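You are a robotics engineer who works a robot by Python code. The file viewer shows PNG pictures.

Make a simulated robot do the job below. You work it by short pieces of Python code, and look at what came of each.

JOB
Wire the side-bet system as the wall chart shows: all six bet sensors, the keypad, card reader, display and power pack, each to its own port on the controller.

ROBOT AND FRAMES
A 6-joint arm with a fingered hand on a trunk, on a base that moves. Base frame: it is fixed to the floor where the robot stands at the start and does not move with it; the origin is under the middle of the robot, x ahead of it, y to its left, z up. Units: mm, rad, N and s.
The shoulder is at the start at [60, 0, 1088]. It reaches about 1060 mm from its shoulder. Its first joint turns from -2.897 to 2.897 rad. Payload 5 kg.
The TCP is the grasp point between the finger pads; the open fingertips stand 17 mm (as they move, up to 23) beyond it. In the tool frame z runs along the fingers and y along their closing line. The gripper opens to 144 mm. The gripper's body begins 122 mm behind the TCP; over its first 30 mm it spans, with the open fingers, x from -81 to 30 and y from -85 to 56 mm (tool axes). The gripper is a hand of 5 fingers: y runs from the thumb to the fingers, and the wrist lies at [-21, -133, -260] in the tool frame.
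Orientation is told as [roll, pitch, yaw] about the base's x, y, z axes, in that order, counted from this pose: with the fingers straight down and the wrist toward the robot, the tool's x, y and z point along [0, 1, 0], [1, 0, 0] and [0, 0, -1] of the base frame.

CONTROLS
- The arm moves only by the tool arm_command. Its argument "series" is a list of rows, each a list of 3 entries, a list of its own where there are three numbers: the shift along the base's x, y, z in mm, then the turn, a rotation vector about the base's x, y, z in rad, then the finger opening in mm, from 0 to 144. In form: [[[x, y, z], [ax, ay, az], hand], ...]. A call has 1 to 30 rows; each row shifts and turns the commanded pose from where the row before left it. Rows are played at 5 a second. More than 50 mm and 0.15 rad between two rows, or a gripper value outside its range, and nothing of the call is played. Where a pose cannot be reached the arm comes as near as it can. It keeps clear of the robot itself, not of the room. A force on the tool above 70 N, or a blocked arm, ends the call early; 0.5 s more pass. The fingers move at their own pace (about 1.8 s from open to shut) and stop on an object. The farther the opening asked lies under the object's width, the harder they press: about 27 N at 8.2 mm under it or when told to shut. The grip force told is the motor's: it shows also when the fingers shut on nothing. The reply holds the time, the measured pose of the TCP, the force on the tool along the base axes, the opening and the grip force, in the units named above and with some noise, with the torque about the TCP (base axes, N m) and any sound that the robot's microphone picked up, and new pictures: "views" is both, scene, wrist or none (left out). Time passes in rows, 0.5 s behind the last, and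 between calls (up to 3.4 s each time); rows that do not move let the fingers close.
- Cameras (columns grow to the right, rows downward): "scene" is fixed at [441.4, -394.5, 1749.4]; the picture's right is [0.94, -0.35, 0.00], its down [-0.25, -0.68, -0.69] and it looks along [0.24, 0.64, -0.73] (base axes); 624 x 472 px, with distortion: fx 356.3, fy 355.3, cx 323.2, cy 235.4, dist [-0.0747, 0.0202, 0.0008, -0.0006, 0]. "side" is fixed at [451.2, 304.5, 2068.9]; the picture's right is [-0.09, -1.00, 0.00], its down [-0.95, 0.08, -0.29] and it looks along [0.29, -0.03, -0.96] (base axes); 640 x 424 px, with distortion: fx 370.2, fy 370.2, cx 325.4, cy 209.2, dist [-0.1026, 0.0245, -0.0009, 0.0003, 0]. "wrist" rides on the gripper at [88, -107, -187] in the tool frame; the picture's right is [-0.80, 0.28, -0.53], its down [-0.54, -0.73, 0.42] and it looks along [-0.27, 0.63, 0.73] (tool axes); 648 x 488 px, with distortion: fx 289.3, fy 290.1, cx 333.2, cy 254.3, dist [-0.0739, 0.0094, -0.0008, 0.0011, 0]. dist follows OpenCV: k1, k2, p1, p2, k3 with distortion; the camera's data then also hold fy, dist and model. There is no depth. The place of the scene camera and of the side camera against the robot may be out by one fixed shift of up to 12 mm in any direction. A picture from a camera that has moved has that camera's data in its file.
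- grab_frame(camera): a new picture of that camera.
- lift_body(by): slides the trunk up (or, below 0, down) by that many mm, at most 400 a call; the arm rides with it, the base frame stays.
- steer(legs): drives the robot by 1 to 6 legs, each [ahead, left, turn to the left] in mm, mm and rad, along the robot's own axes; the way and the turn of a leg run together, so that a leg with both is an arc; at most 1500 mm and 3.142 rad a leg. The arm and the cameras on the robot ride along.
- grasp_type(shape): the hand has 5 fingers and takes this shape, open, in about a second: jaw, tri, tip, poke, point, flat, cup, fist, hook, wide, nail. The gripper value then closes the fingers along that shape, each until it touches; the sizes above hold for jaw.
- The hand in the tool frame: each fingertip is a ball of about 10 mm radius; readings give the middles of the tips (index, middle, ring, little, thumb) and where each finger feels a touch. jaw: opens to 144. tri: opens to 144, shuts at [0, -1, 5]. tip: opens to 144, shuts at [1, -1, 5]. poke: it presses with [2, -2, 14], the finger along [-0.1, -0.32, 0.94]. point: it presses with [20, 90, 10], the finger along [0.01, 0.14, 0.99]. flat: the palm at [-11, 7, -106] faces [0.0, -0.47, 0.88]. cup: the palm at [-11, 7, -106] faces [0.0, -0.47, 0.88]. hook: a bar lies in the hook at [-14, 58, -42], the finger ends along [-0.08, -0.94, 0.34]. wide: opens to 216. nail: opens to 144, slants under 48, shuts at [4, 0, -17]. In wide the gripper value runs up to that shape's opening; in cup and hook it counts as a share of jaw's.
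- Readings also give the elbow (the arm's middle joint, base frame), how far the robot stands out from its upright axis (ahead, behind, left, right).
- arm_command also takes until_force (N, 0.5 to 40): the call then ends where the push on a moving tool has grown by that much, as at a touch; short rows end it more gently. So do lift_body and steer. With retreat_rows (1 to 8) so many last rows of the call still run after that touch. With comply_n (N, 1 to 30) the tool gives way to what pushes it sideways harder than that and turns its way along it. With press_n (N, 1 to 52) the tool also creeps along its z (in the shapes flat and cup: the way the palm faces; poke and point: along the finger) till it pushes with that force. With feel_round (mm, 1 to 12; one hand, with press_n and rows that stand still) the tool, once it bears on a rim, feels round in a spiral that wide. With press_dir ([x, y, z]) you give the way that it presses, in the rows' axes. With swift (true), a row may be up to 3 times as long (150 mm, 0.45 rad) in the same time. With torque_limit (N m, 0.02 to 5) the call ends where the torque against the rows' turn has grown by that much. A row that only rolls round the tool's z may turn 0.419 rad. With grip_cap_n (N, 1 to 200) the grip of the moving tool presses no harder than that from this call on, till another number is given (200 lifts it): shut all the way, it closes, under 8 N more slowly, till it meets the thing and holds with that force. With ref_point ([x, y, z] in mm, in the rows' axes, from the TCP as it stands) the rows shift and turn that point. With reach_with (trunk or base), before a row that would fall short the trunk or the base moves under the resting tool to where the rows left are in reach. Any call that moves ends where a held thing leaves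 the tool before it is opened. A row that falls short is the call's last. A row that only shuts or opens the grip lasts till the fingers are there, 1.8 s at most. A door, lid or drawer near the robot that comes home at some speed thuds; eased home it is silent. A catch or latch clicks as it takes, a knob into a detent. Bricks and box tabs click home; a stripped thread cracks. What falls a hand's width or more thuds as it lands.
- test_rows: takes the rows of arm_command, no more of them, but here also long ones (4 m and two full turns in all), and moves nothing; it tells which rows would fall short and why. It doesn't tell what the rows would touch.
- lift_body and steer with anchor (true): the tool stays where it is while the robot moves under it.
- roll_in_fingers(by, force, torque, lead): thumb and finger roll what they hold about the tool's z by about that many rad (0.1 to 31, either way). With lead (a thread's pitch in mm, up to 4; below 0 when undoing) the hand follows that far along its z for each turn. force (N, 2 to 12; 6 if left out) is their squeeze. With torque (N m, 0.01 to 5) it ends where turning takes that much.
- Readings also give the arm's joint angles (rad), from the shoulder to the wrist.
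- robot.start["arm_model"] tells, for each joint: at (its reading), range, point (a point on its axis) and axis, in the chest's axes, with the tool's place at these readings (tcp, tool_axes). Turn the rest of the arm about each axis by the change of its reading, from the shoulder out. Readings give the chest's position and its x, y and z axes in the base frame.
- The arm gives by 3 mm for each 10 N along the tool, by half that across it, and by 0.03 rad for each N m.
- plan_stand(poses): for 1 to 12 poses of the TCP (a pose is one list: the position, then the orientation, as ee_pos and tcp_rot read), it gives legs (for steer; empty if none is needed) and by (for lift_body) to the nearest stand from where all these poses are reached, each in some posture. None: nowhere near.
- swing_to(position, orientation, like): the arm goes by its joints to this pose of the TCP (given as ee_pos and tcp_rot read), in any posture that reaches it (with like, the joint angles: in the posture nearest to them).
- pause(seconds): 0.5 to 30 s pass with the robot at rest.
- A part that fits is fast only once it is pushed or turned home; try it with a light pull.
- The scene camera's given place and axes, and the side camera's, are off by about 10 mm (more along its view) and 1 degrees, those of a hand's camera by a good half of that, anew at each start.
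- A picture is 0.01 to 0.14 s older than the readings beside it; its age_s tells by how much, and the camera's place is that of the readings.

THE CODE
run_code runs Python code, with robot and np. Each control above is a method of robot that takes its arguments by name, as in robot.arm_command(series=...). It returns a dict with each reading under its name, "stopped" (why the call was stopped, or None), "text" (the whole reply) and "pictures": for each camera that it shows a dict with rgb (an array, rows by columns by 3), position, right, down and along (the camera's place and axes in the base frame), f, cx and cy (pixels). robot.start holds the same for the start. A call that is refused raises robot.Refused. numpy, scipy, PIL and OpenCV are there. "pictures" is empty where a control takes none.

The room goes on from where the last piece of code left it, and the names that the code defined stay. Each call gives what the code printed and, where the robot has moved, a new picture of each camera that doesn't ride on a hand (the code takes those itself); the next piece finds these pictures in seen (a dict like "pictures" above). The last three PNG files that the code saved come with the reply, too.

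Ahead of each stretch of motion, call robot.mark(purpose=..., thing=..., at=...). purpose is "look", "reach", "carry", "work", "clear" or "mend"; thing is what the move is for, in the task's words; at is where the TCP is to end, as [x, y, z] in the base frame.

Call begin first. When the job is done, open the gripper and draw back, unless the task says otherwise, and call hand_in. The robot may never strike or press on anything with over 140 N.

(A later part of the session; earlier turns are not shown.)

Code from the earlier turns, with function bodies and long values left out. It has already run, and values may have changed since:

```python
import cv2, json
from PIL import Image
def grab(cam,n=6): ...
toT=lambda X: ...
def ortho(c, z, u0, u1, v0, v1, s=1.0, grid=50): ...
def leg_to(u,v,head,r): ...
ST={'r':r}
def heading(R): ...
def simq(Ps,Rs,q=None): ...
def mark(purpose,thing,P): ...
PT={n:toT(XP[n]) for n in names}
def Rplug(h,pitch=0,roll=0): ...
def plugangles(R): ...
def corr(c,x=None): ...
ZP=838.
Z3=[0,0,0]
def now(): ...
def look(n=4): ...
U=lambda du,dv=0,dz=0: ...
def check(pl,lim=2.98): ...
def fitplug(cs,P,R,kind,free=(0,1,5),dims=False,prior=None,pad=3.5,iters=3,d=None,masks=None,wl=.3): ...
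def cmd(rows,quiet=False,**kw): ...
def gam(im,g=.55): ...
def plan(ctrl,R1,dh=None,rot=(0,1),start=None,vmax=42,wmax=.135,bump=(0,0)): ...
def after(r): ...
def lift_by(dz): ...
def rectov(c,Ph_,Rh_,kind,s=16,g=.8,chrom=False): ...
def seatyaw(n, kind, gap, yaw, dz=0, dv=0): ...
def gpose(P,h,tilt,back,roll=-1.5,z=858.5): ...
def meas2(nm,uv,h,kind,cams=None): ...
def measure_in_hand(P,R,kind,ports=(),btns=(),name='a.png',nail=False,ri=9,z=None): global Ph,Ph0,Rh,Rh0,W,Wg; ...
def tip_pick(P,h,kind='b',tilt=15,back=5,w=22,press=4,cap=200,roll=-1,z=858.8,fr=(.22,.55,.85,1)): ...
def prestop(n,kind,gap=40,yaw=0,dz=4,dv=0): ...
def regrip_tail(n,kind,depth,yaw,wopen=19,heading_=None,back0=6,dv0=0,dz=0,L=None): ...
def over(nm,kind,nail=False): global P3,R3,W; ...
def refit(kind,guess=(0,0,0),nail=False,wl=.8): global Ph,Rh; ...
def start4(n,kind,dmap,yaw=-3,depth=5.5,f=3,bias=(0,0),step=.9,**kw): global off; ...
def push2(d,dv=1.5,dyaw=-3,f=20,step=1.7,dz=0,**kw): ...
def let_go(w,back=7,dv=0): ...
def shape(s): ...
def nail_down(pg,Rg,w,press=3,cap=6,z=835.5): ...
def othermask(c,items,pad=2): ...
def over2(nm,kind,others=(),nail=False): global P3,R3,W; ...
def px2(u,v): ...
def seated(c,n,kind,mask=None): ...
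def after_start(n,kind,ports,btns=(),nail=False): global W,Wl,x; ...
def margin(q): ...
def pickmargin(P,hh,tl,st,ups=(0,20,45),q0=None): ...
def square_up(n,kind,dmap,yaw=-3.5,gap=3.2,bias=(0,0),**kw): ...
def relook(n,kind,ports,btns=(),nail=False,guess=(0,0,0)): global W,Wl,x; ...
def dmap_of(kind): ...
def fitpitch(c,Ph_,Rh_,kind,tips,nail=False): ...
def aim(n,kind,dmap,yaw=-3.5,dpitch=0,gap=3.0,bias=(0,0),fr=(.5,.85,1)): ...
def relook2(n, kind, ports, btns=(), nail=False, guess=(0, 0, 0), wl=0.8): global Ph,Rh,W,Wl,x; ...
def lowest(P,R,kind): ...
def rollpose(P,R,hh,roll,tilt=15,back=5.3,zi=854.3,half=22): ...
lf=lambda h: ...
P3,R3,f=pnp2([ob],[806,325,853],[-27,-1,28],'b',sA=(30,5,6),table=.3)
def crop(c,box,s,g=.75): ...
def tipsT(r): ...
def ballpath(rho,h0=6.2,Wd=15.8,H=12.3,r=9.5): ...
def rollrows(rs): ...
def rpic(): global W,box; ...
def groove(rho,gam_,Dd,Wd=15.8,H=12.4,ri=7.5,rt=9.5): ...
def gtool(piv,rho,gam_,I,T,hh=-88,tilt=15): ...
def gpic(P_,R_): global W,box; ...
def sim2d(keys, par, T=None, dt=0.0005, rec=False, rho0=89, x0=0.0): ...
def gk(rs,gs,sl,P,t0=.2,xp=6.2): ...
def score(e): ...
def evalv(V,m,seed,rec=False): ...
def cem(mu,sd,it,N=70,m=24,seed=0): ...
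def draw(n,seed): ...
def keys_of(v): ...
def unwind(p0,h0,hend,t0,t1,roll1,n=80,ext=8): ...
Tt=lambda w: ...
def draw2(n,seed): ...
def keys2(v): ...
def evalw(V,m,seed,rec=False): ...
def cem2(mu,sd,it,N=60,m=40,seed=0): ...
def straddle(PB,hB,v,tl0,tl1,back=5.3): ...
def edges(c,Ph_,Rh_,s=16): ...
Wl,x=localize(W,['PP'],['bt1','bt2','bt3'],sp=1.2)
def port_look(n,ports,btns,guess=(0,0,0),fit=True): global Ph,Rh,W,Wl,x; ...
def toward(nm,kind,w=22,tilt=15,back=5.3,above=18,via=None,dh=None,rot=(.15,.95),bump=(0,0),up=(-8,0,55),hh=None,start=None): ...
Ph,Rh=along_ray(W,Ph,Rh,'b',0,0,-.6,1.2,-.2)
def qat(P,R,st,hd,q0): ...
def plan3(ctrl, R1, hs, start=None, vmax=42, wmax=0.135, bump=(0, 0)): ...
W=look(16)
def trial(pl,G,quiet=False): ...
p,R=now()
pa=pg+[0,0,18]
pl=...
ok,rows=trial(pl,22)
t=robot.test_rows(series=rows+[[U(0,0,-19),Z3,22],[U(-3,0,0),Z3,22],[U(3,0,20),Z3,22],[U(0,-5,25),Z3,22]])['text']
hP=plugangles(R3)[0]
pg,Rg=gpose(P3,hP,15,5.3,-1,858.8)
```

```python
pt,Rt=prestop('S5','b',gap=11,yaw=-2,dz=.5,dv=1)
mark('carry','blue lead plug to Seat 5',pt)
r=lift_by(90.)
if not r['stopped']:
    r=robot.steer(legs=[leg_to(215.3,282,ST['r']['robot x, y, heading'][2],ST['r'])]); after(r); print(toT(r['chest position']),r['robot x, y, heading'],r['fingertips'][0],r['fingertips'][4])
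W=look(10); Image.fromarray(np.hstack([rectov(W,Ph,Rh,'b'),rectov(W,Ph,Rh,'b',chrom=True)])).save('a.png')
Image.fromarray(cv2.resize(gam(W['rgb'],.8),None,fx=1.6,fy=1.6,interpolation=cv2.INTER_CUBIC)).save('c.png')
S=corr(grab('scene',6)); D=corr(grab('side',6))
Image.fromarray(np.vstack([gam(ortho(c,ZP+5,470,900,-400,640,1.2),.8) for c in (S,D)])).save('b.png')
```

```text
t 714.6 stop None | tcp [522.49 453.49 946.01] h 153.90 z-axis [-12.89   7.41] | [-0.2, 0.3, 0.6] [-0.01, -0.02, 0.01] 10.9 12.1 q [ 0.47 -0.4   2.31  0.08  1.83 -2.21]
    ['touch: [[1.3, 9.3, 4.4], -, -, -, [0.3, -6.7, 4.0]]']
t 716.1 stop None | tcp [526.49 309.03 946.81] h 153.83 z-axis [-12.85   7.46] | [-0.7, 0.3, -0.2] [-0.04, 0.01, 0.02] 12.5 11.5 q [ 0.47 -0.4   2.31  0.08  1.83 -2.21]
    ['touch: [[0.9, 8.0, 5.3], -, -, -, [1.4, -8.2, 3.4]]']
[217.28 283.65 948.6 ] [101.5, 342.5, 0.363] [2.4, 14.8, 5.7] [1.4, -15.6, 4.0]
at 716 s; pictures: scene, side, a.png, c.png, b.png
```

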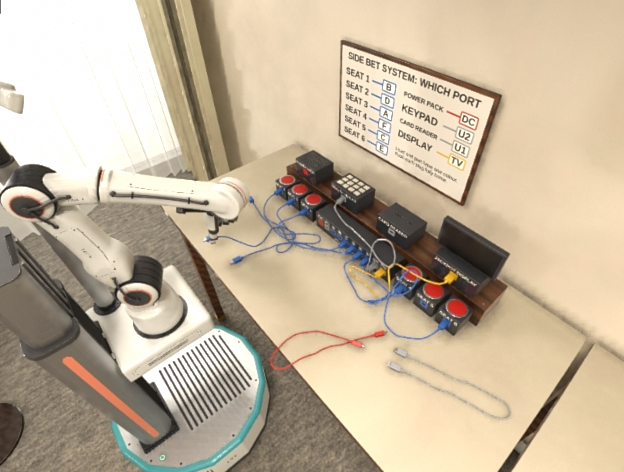

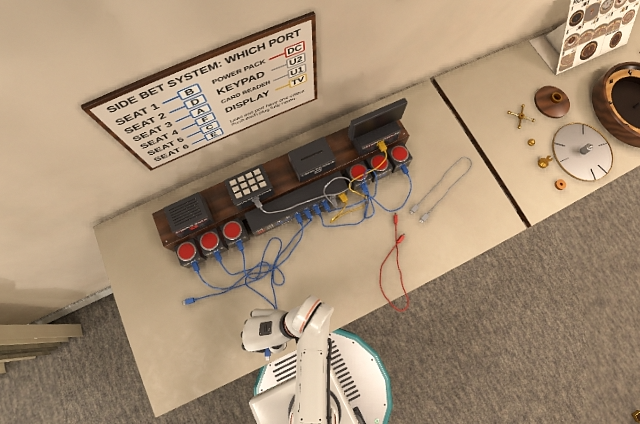

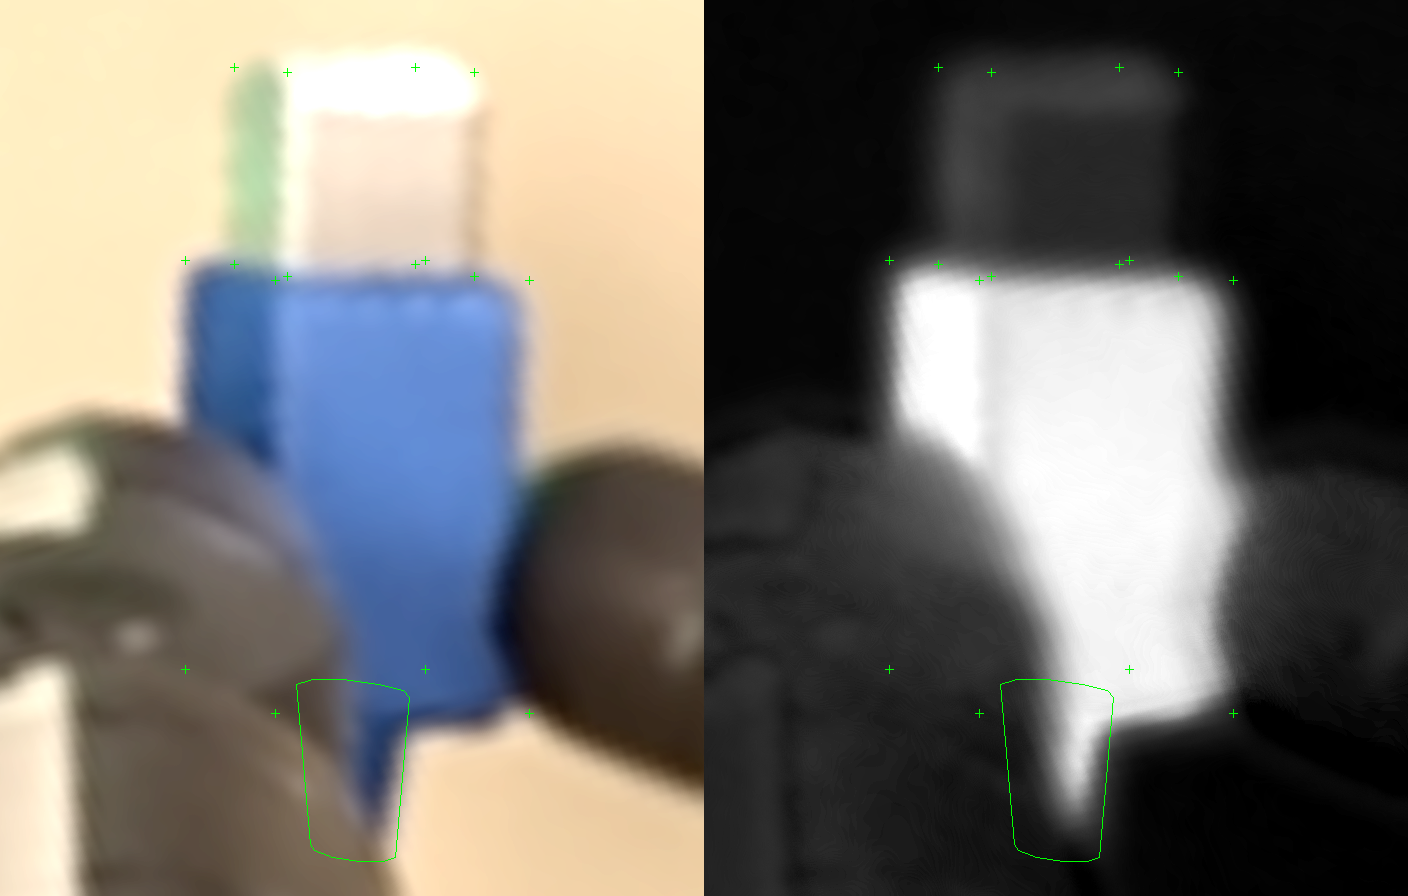

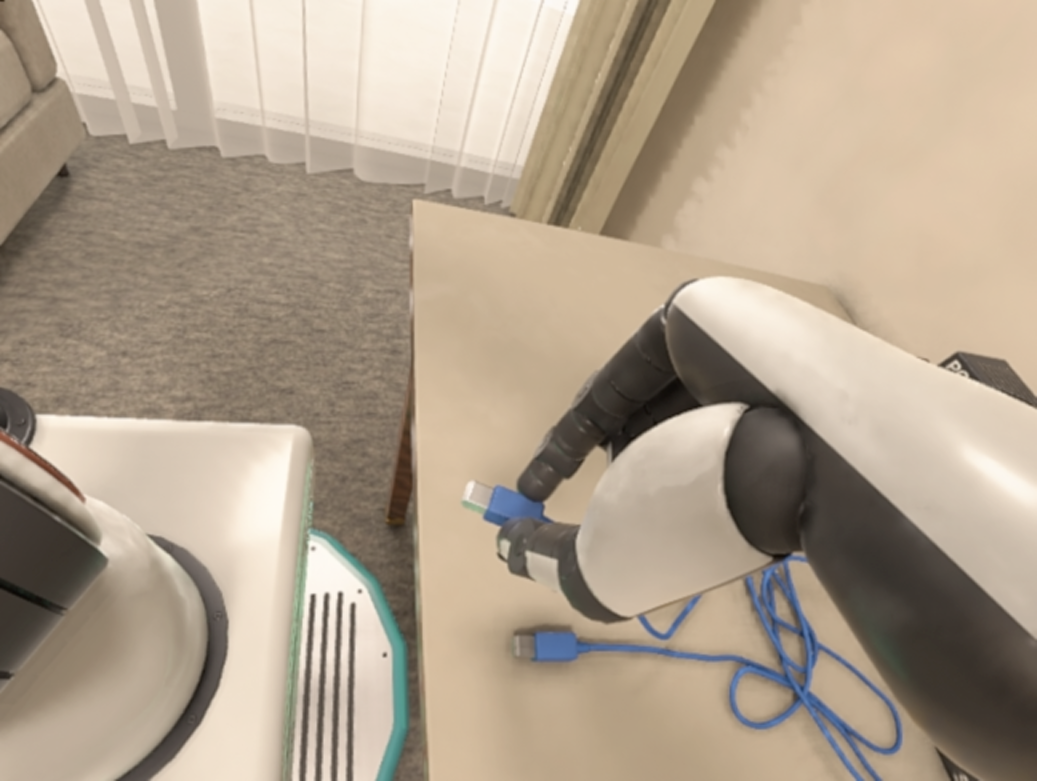

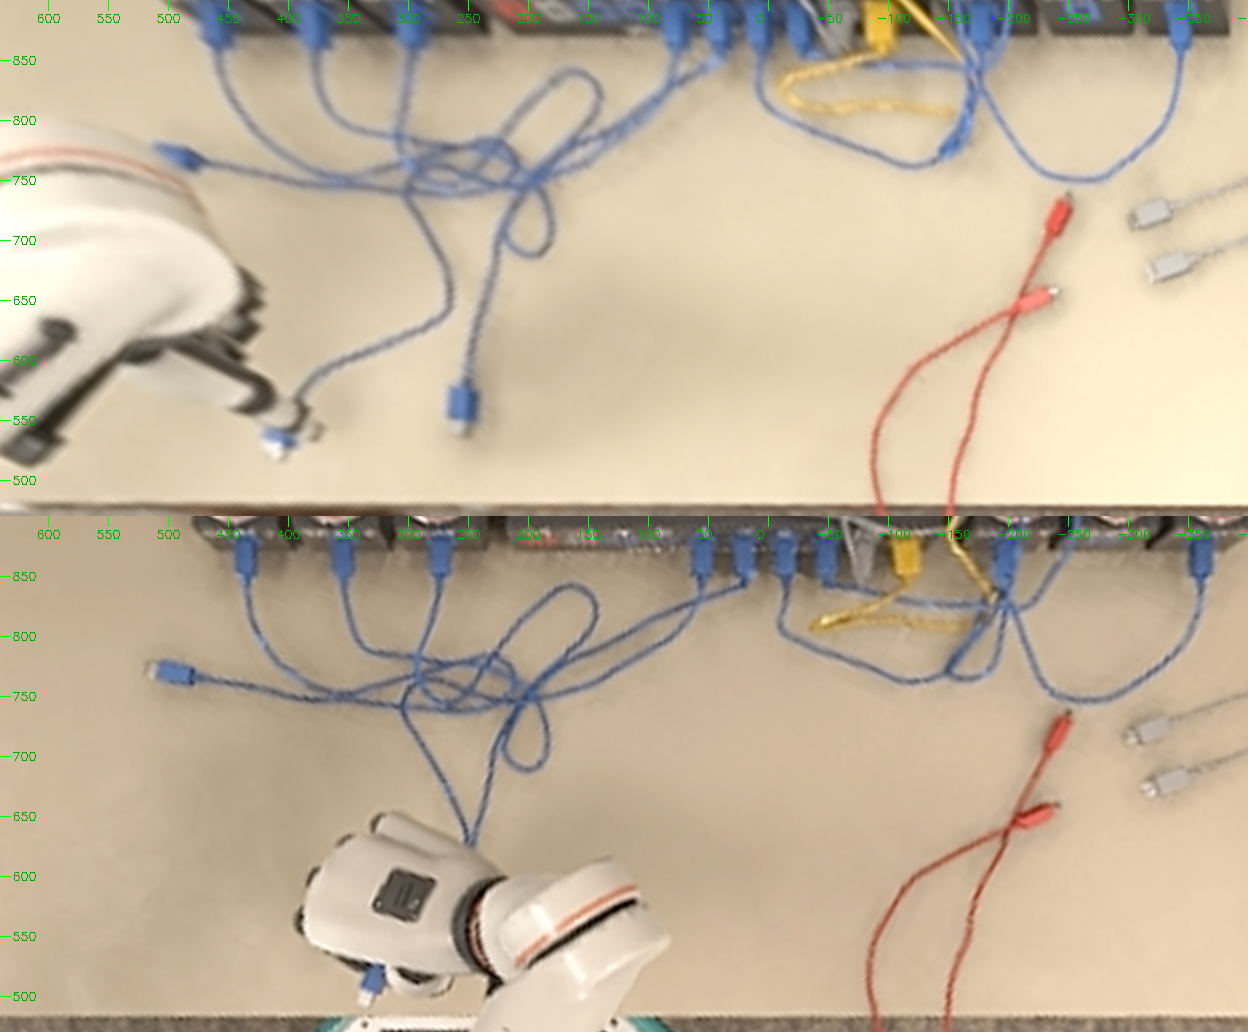

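```python
p,R=now(); pt,Rt=prestop('S5','b',gap=11,yaw=-2,dz=.5,dv=1); pm=pt+[-30,2,8]
ctrl=[np.array([515,200,955.]),np.array([510,40,985.]),np.array([660,-20,1020.]),np.array([720,-230,975.]),pm+[-35,3,22],pm]
for b_ in (12,18):
    pl=plan3(ctrl,Rt,[(0,heading(R)),(.18,heading(R)-3),(.45,92),(.75,5),(.9,heading(Rt)),(1,heading(Rt)-.01)],wmax=.14,bump=(b_,0)); check(pl); ok,rows=trial(pl,0)
print(np.c_[pl[0].round(0),[round(heading(x)) for x in pl[1]],simq(pl[0],pl[1])[0].round(2)])
```

```text
rows 26 maxerr 0.0 max dq 0.30 qmax [1.01 0.49 2.31 0.13 2.06 1.17] qmin [ 0.47 -0.4   1.43 -0.82  0.74 -2.52] end [ 0.73  0.49  1.43 -0.82  0.82  1.17]
   test: every row is in reach
rows 27 maxerr 0.0 max dq 0.29 qmax [0.98 0.49 2.31 0.08 2.05 1.17] qmin [ 0.47 -0.4   1.43 -0.82  0.77 -2.51] end [ 0.73  0.49  1.43 -0.82  0.82  1.17]
   test: every row is in reach
[[ 526.    309.    947.    154.      0.47   -0.4     2.31    0.08    1.83   -2.21]
 [ 525.    293.    948.    154.      0.52   -0.38    2.29    0.05    1.88   -2.27]
 [ 523.    260.    952.    153.      0.61   -0.33    2.24   -0.02    1.94   -2.36]
 [ 524.    220.    957.    152.      0.71   -0.27    2.17   -0.08    2.     -2.45]
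 [ 529.    180.    963.    151.      0.78   -0.19    2.09   -0.14    2.05   -2.51]
 [ 538.    141.    969.    146.      0.84   -0.12    2.     -0.15    2.05   -2.49]
 [ 549.    108.    974.    138.      0.88   -0.08    1.93   -0.14    2.     -2.37]
 [ 559.     83.    977.    130.      0.9    -0.05    1.88   -0.12    1.94   -2.23]
 [ 570.     60.    980.    122.      0.92   -0.02    1.83   -0.1     1.88   -2.08]
 [ 580.     39.    982.    114.      0.93    0.01    1.79   -0.08    1.82   -1.94]
 [ 592.     18.    983.    106.      0.94    0.05    1.74   -0.07    1.77   -1.79]
 [ 604.     -3.    984.     98.      0.95    0.09    1.69   -0.06    1.72   -1.64]
 [ 617.    -26.    984.     90.      0.96    0.13    1.63   -0.05    1.67   -1.5 ]
 [ 629.    -46.    983.     82.      0.97    0.16    1.6    -0.04    1.61   -1.35]
 [ 639.    -63.    982.     74.      0.97    0.18    1.57   -0.02    1.55   -1.21]
 [ 649.    -79.    980.     67.      0.98    0.19    1.56   -0.      1.48   -1.06]
 [ 659.    -94.    979.     59.      0.98    0.19    1.57    0.02    1.39   -0.91]
 [ 667.   -108.    976.     51.      0.98    0.19    1.58    0.03    1.3    -0.76]
 [ 676.   -122.    974.     44.      0.98    0.18    1.6     0.03    1.2    -0.59]
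 [ 685.   -136.    971.     37.      0.96    0.17    1.63    0.02    1.1    -0.41]
 [ 693.   -149.    968.     30.      0.94    0.16    1.65   -0.02    0.99   -0.21]
 [ 702.   -163.    964.     23.      0.91    0.15    1.68   -0.09    0.89    0.02]
 [ 712.   -178.    959.     16.      0.88    0.16    1.69   -0.22    0.82    0.28]
 [ 723.   -195.    952.      9.      0.84    0.19    1.68   -0.39    0.77    0.56]
 [ 742.   -221.    940.      2.      0.8     0.27    1.62   -0.59    0.77    0.85]
 [ 765.   -248.    921.     -4.      0.76    0.37    1.53   -0.78    0.81    1.1 ]
 [ 785.   -262.    904.     -5.      0.74    0.46    1.46   -0.81    0.82    1.15]
 [ 797.   -264.    895.     -5.      0.73    0.49    1.43   -0.82    0.82    1.17]]
at 716 s; pictures: scene, side
```

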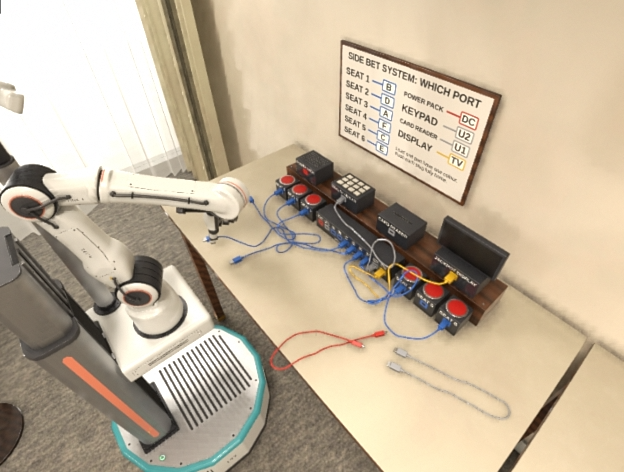

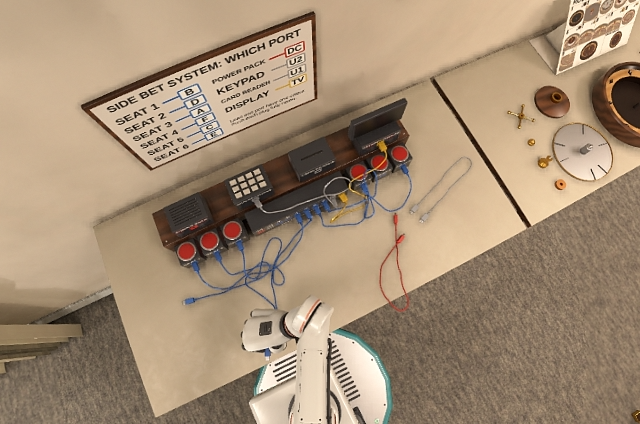

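```python
pl=plan3(ctrl,Rt,[(0,heading(R)),(.18,heading(R)-3),(.45,92),(.75,5),(.9,heading(Rt)),(1,heading(Rt)-.01)],wmax=.14,bump=(8,0)); check(pl); ok,rows=trial(pl,0)
if ok:
    mark('carry','blue lead plug to Seat 5',pt); r=cmd(rows); print(r['fingertips'][0],r['fingertips'][4])
    W=look(12); Image.fromarray(np.hstack([rectov(W,Ph,Rh,'b'),rectov(W,Ph,Rh,'b',chrom=True)])).save('a.png')
    Image.fromarray(cv2.resize(gam(W['rgb'],.8),None,fx=1.8,fy=1.8,interpolation=cv2.INTER_CUBIC)).save('c.png')
    S=corr(grab('scene',6)); D=corr(grab('side',6))
    Image.fromarray(np.vstack([gam(ortho(c,ZP+5,470,900,-400,640,1.2),.8) for c in (S,D)])).save('b.png')
```

```text
rows 26 maxerr 0.0 max dq 0.31 qmax [1.04 0.49 2.31 0.21 2.06 1.17] qmin [ 0.47 -0.4   1.43 -0.82  0.71 -2.53] end [ 0.73  0.49  1.43 -0.82  0.82  1.17]
   test: every row is in reach
t 722.3 stop None | tcp [ 796.83 -264.61  895.74] h -5.16 z-axis [14.73 -2.41] | [-0.7, 0.0, 0.7] [0.01, -0.02, 0.01] 13.3 12.1 q [ 0.73  0.48  1.44 -0.82  0.82  1.18]
    ['touch: [[1.3, 8.3, 5.7], -, -, -, [0.3, -7.2, 3.9]]', "joints allow a turn about the tool's z of: [1.047, -0.524]"]
[0.5, 15.2, 4.7] [-0.4, -16.9, 4.1]
at 722 s; pictures: scene, side, a.png, c.png, b.png
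```

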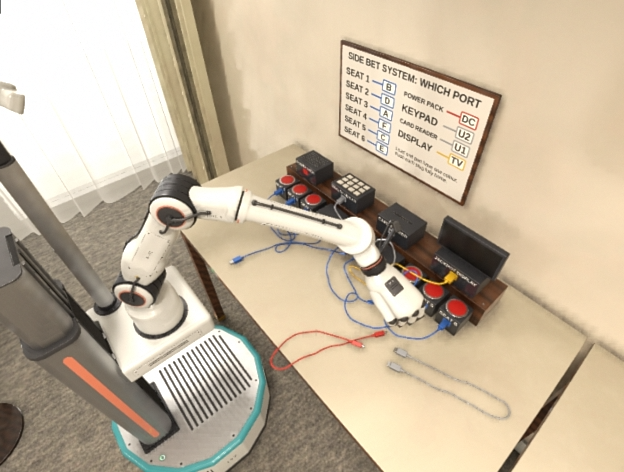

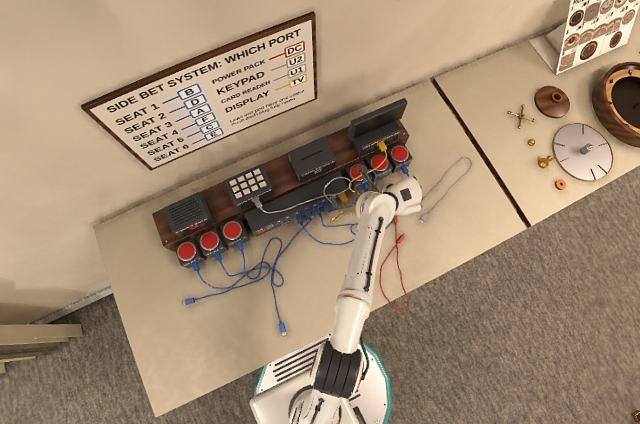

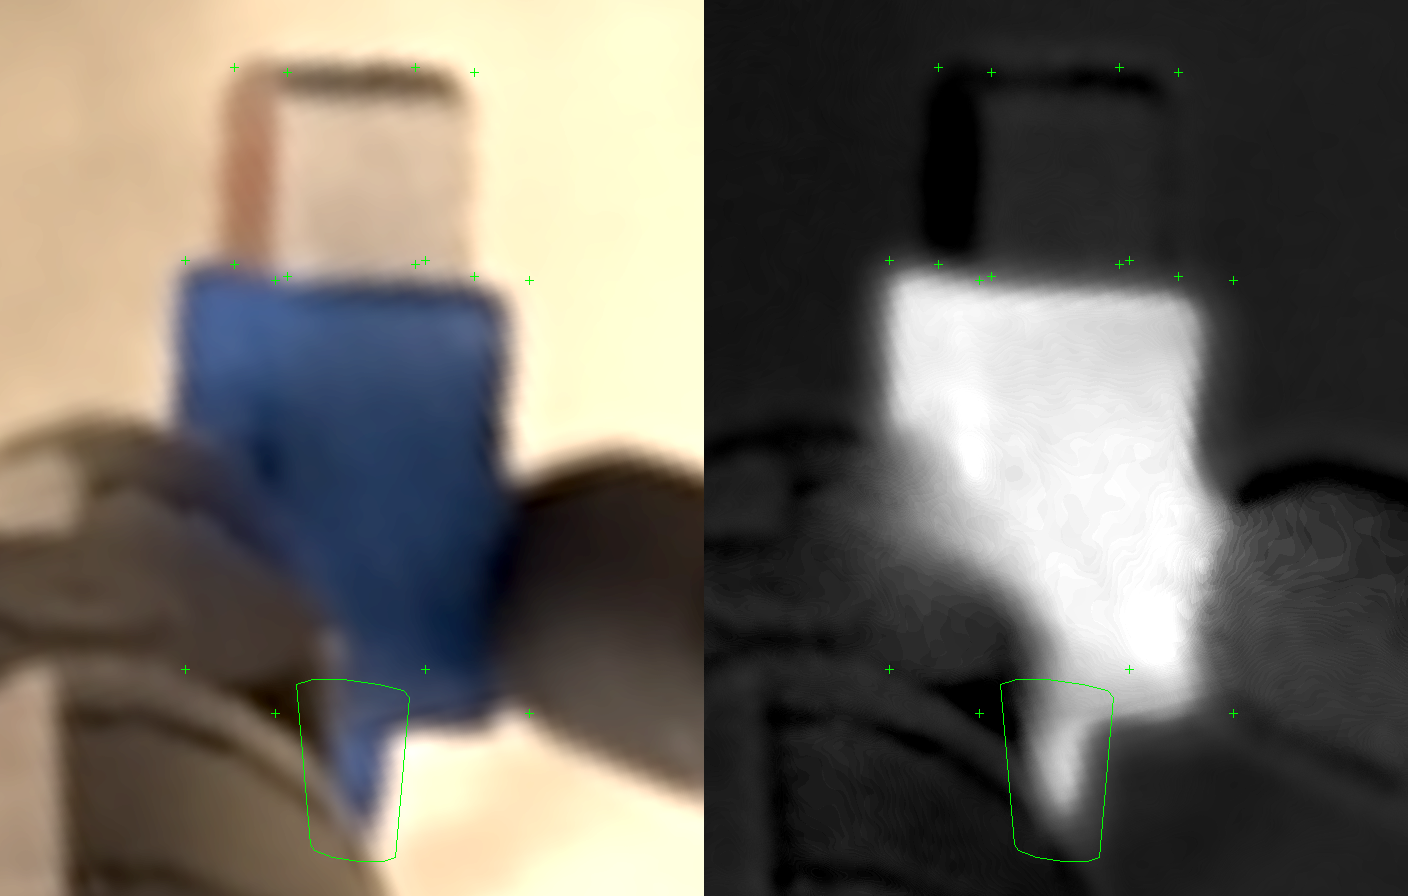

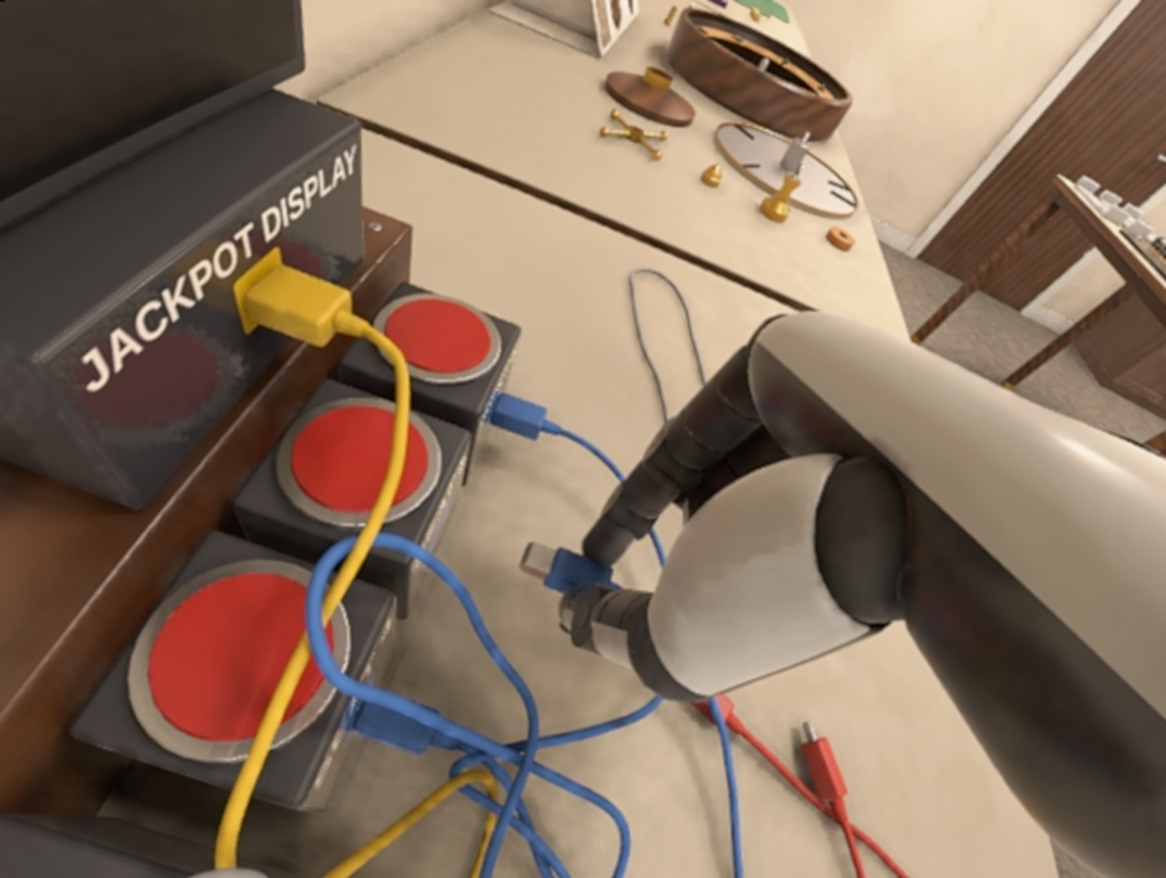

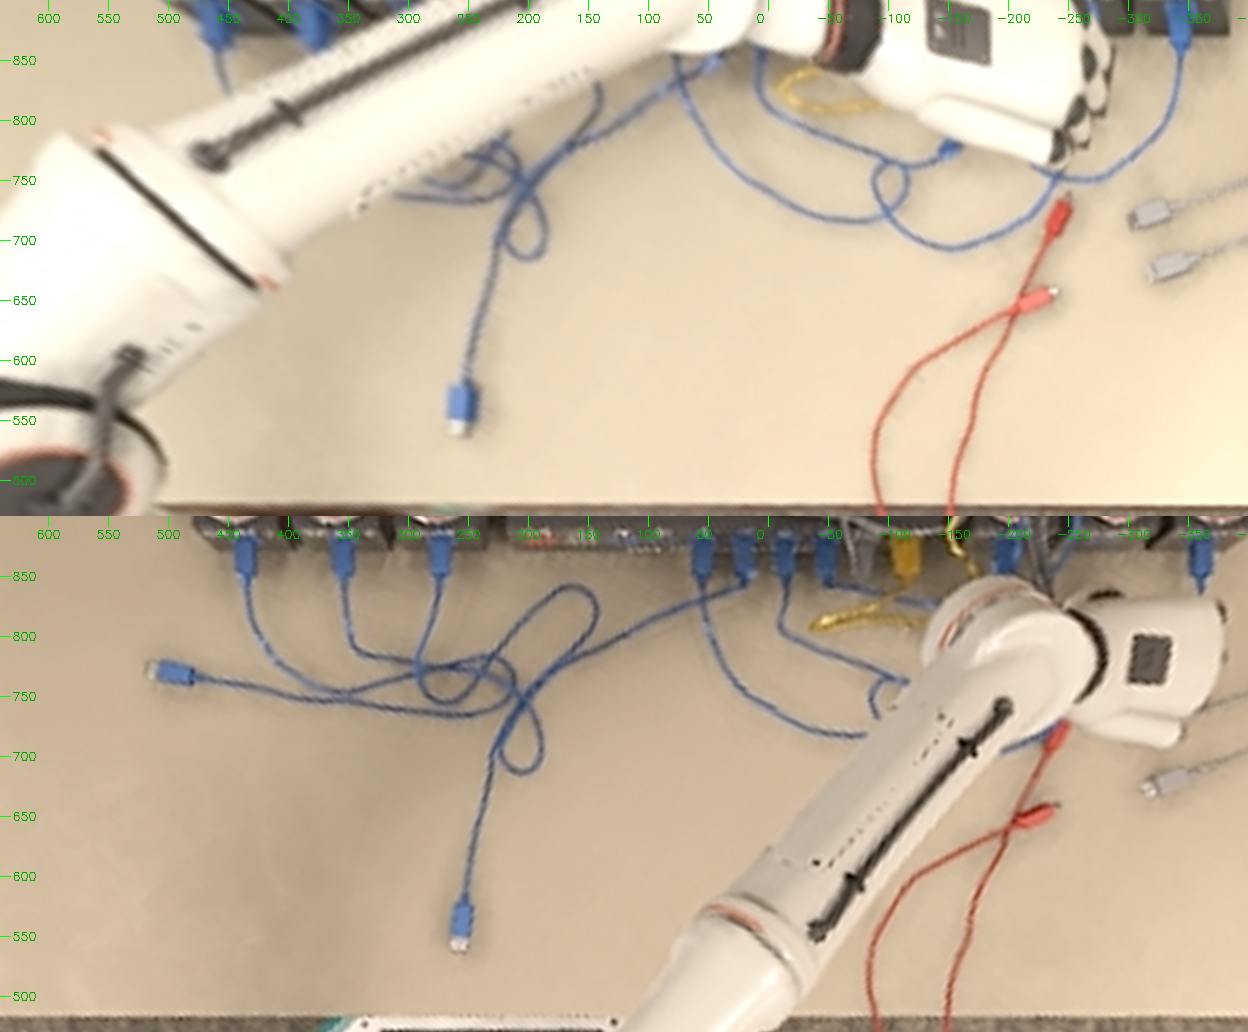

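```python
print([k for k in PT])
port_look('S5',[],['bt4','bt5','bt6'],guess=(-.3,.8,0))
P_,R_,d_,e_=fitplug(Wl,seatyaw('S6','b',-12.5,0),Rplug(0),'b',iters=2); print('S6',(P_-seatyaw('S6','b',-12.5,0)).round(2),plugangles(R_).round(1),e_)
```

```text
['b1a', 'b1b', 'b2a', 'b2b', 'b3a', 'b3b', 'b4a', 'b4b', 'b5a', 'b5b', 'b6a', 'b6b', 'ra', 'rb', 'ya', 'yb', 'g1a', 'g1b', 'g2a', 'g2b', 'bt1', 'bt2', 'bt3', 'bt4', 'bt5', 'bt6', 'S1', 'S2', 'S3', 'S4', 'S5', 'S6', 'DC', 'U1', 'A', 'B', 'C', 'D', 'E', 'F', 'U2', 'TV', 'PP', 'KP', 'CR', 'JD']
loc [ 0.6   0.26 -0.44 -0.15  0.06  0.67] {'bt4': [0.1, 0.0], 'bt5': [-0.1, -0.0], 'bt6': [-0.1, -0.0]}
refit [-0.52  1.    0.  ] [-0.7 -0.   0. ] 1.48
Ph [ 4.82 -0.56  9.99] tip-port [-40.68   3.27   8.44] [-2.7  0.1 -0.1] hand -5.2 [0.5, 15.2, 4.7] [-0.4, -16.9, 4.1] dmap [ 0.6   0.28 -0.45]
{'front': [266, 264, 265, 276, 278, 279, 281, 287], 'left': [195, 195, 197], 'right': [514, 512, 508, 508]} 12.1 [[1.3, 8.3, 5.7], None, None, None, [0.3, -7.2, 3.9]]
S6 [-1.58 -0.01  0.  ] [ 1.5 -0.   0. ] 1.3148102873196563
at 722 s; pictures: a.png
```

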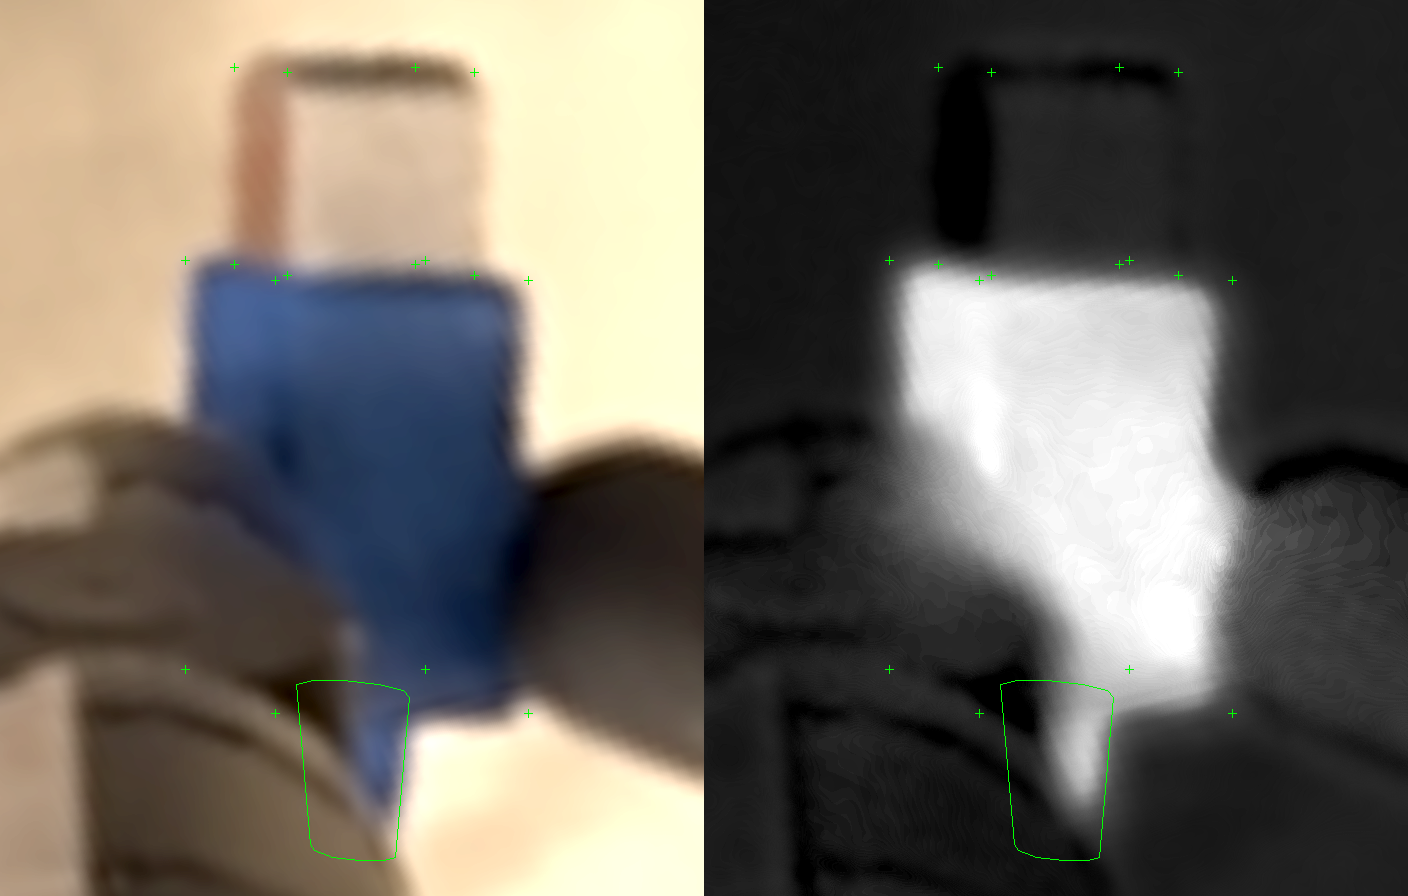

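```python
mark('carry','blue lead plug to Seat 5',now()[0]+[37,-3,-8])
r=cmd(aim('S5','b',dmap_of('b'),yaw=-3,gap=4,fr=(.2,.5,.78,.94,1)))
port_look('S5',[],['bt4','bt5','bt6'],fit=False); print(r['fingertips'][0],r['fingertips'][4])
Image.fromarray(cv2.resize(gam(W['rgb'],.8),None,fx=1.6,fy=1.6,interpolation=cv2.INTER_CUBIC)).save('c.png')
```

```text
move tip [36.68 -3.16 -8.44] turn [ 0.   0.  -0.2]
t 723.6 stop None | tcp [ 833.53 -267.5   886.82] h -5.30 z-axis [14.68 -2.43] | [0.6, 0.0, -0.8] [0.0, 0.03, -0.02] 13.4 11.7 q [ 0.7   0.58  1.32 -0.84  0.87  1.18]
    ['touch: [[1.4, 8.2, 4.8], -, -, -, [0.8, -8.0, 4.4]]', "joints allow a turn about the tool's z of: [0.873, -0.524]"]
loc [-0.57  0.77  0.44 -0.21 -0.04  0.47] {'bt4': [0.0, 0.0], 'bt5': [0.1, 0.1], 'bt6': [-0.1, -0.2]}
tip-port [-5.22  1.21 -0.17] [-2.8 -0.  -0.1] [-0.57  0.79  0.44]
{'front': [270, 269, 272, 277, 280, 282, 283, 288], 'left': [208, 199, 194], 'right': [513, 512, 506, 507]} 11.7 [[1.4, 8.2, 4.8], None, None, None, [0.8, -8.0, 4.4]]
[0.5, 15.2, 4.7] [-0.4, -16.9, 4.1]
at 724 s; pictures: scene, side, a.png, c.png
```

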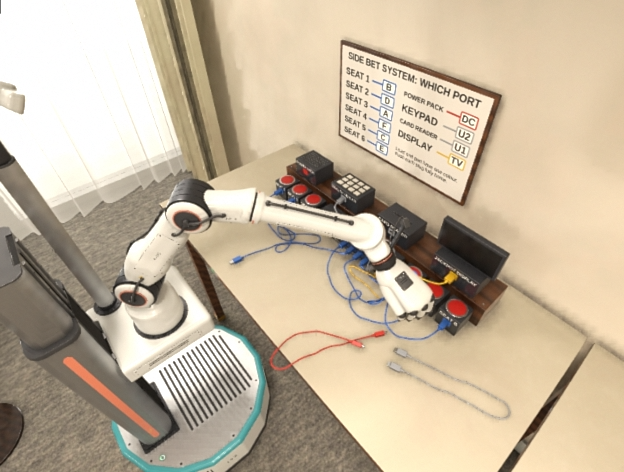

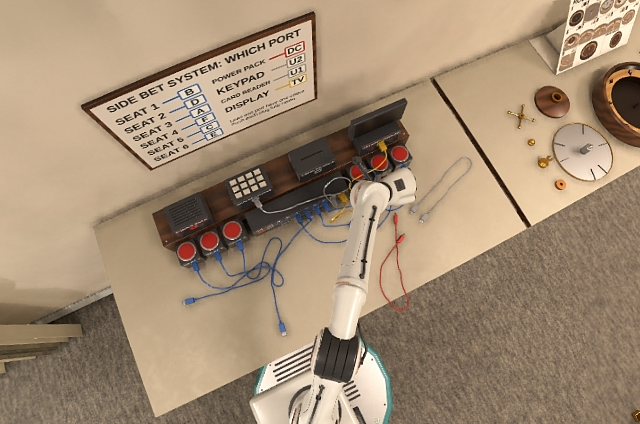

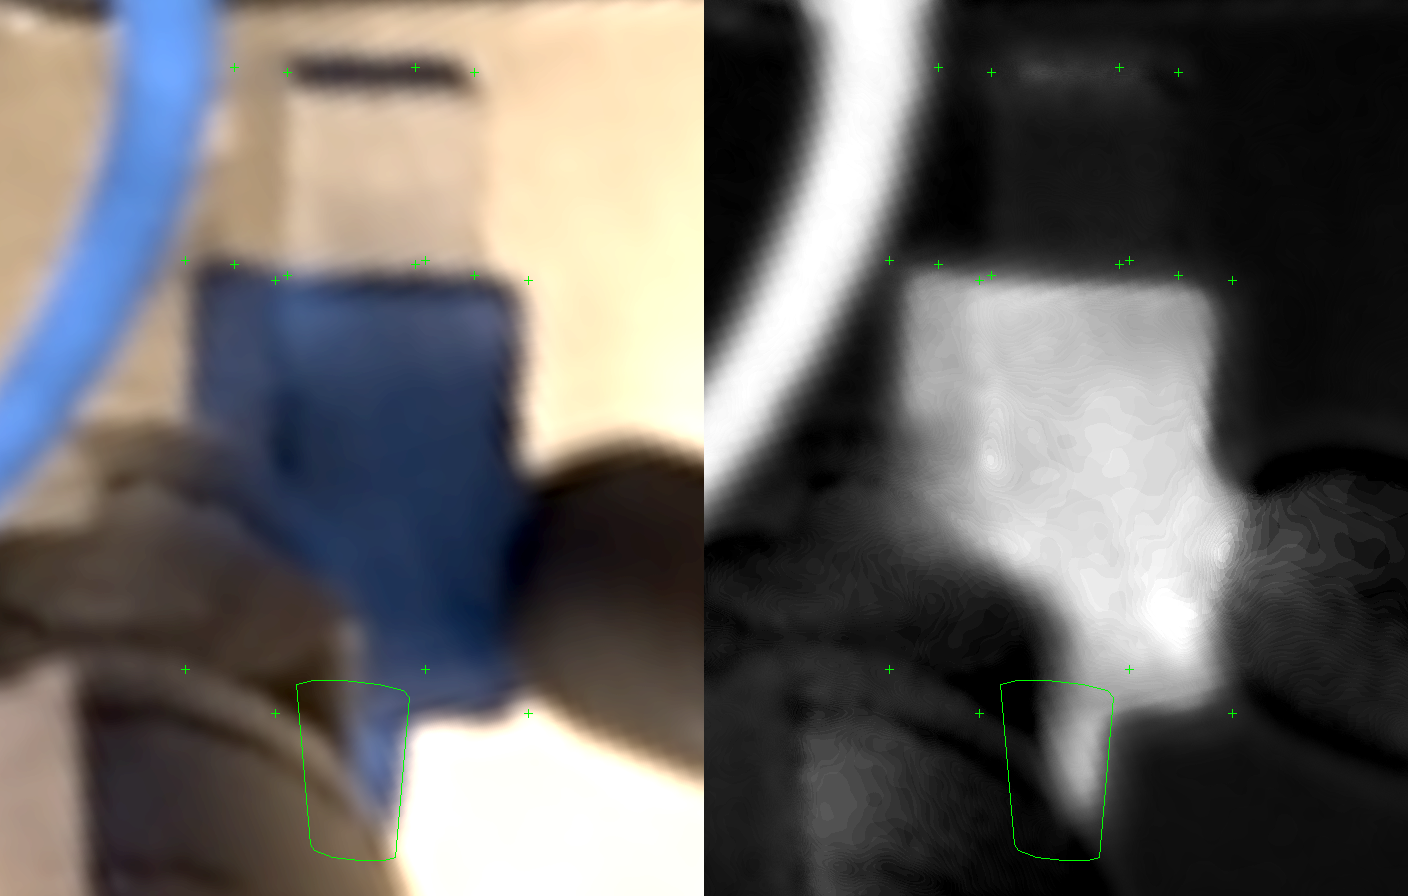

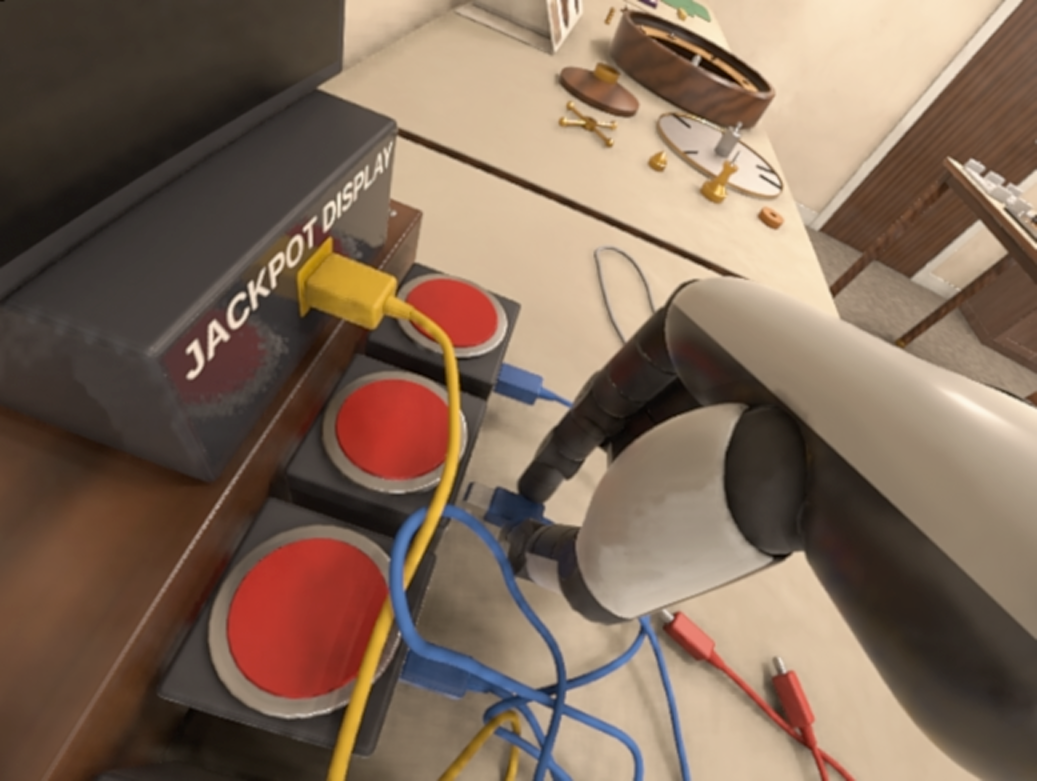

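```python
dm=dmap_of('b')+[0,-.1,-.25]
mark('work','blue lead plug into Seat 5',now()[0]+[11,0,0])
r=start4('S5','b',dm,yaw=-3,depth=6,bias=(-.1,-.3),grip_cap_n=14)
after_start('S5','b',[],['bt4','bt5','bt6']); print(r['touch'])
```

```text
tip-port [-5.2  1.1 -0.4] yaw -2.8 first step [ 2.22 -1.13  0.12]
t 726.6 stop stopped in row 12: the force on the tool changed by as much as was asked; the commanded pose now lies on the row's line, as far along as the tool got | tcp [ 842.4  -268.72  886.98] h -5.52 z-axis [14.66 -2.48] | [-0.3, -0.6, 0.4] [0.0, -0.01, -0.01] 11.2 12.4 q [ 0.69  0.6   1.28 -0.85  0.89  1.18]
    ['touch: [[1.1, 9.4, 4.6], -, -, -, [0.1, -7.3, 4.2]]', "joints allow a turn about the tool's z of: [0.698, -0.524]", "stopped in row 12: the force on the tool changed by as much as was asked; the commanded pose now lies on the row's line, as far along as the tool got"]
   rows 12 force [-0.5 -0.5  0.4] tip-port [ 3.6 -0.5  0.2] [0.9, 15.9, 5.7] [-0.1, -16.0, 4.5]
loc [-0.32  0.77 -0.38 -0.01  0.01 -0.8 ] {'bt4': [-0.2, -0.1], 'bt5': [0.1, 0.2], 'bt6': [0.1, -0.0]}
[[1.1, 9.4, 4.6], None, None, None, [0.1, -7.3, 4.2]]
at 727 s; pictures: scene, side, c.png
```

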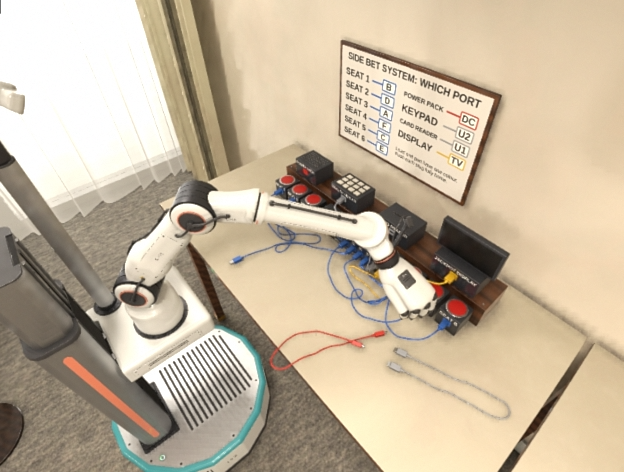

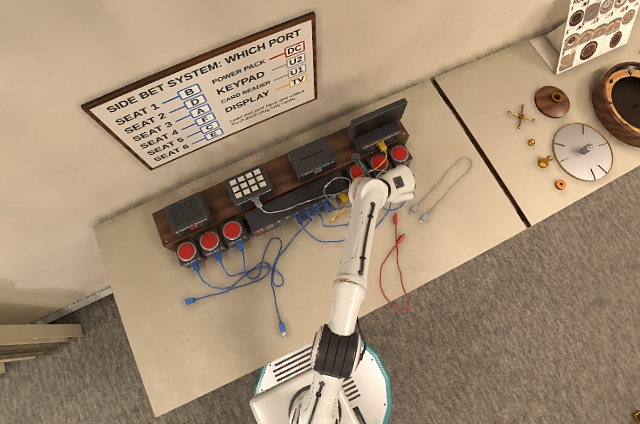

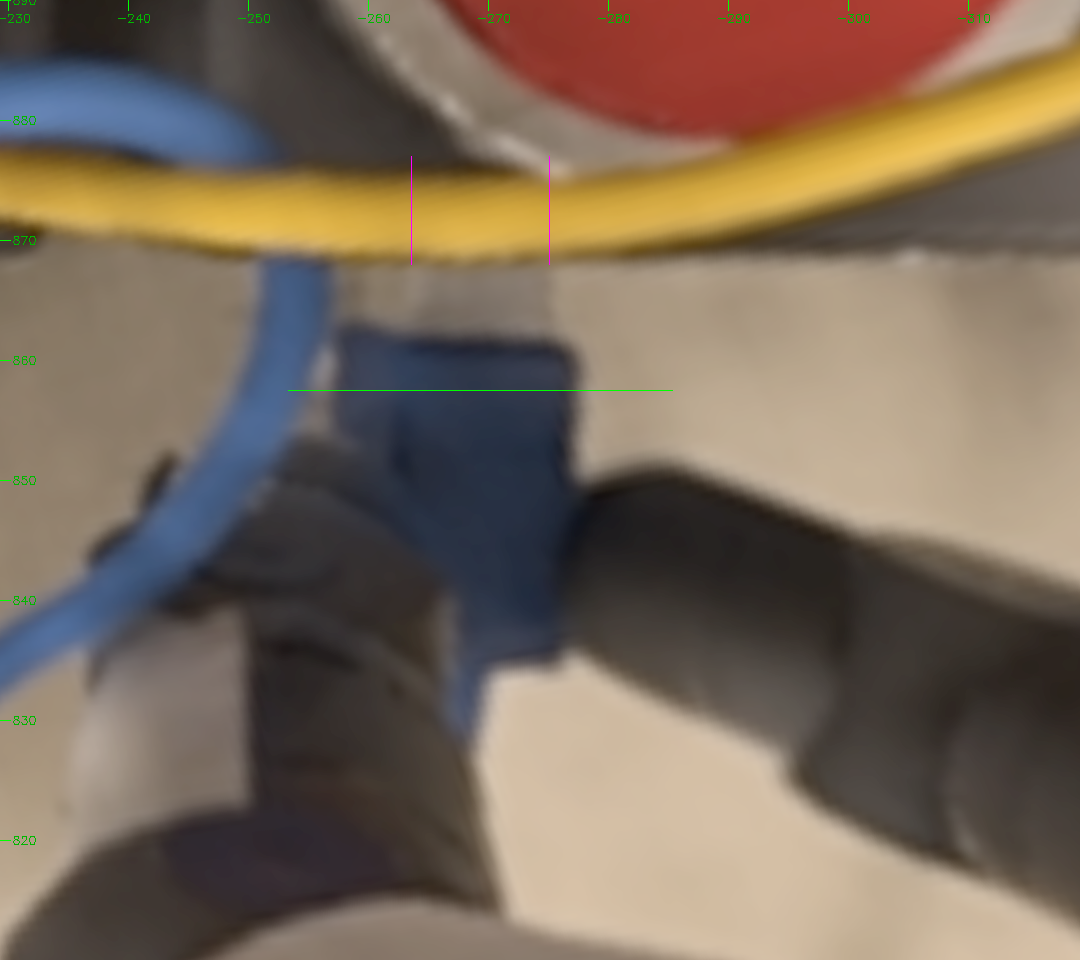

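```python
mark('work','blue lead plug into Seat 5',now()[0]+[12,0,0])
r=push2(15,dv=.3,dyaw=-.5,dz=-.4,grip_cap_n=22)
after_start('S5','b',[],['bt4','bt5','bt6'])
S=corr(grab('scene',8)); D=corr(grab('side',8))
Image.fromarray(np.vstack([meas2('b2b',[770,494],80,'b'),meas2('b4b',[562,255],173,'b')])).save('a.png')
```

```text
t 728.7 stop None | tcp [ 856.55 -268.41  886.71] h -6.03 z-axis [14.6  -2.61] | [-9.8, -5.0, 1.3] [-0.03, 0.06, -0.06] 9.1 22.2 q [ 0.67  0.64  1.22 -0.86  0.94  1.17]
    ['touch: [[0.4, 10.3, 6.5], -, -, -, [-1.8, -5.4, 4.7]]', "joints allow a turn about the tool's z of: [0.698, -0.524]", 'heard: snap']
   force [-10.9  -1.2   1.3] [0.9, 15.9, 5.7] [-2.5, -14.3, 4.2] SNAP
loc [-0.98 -0.41 -0.05  0.03 -0.02 -0.53] {'bt4': [-0.1, -0.0], 'bt5': [0.1, 0.2], 'bt6': [0.1, 0.0]}
b2b [768.8 491.7 850.3] [82. -0.  0.] 3.38
b4b [563.5 254.7 850.3] [172.5  -0.    0. ] 0.84
at 729 s; pictures: scene, side, c.png, a.png
```

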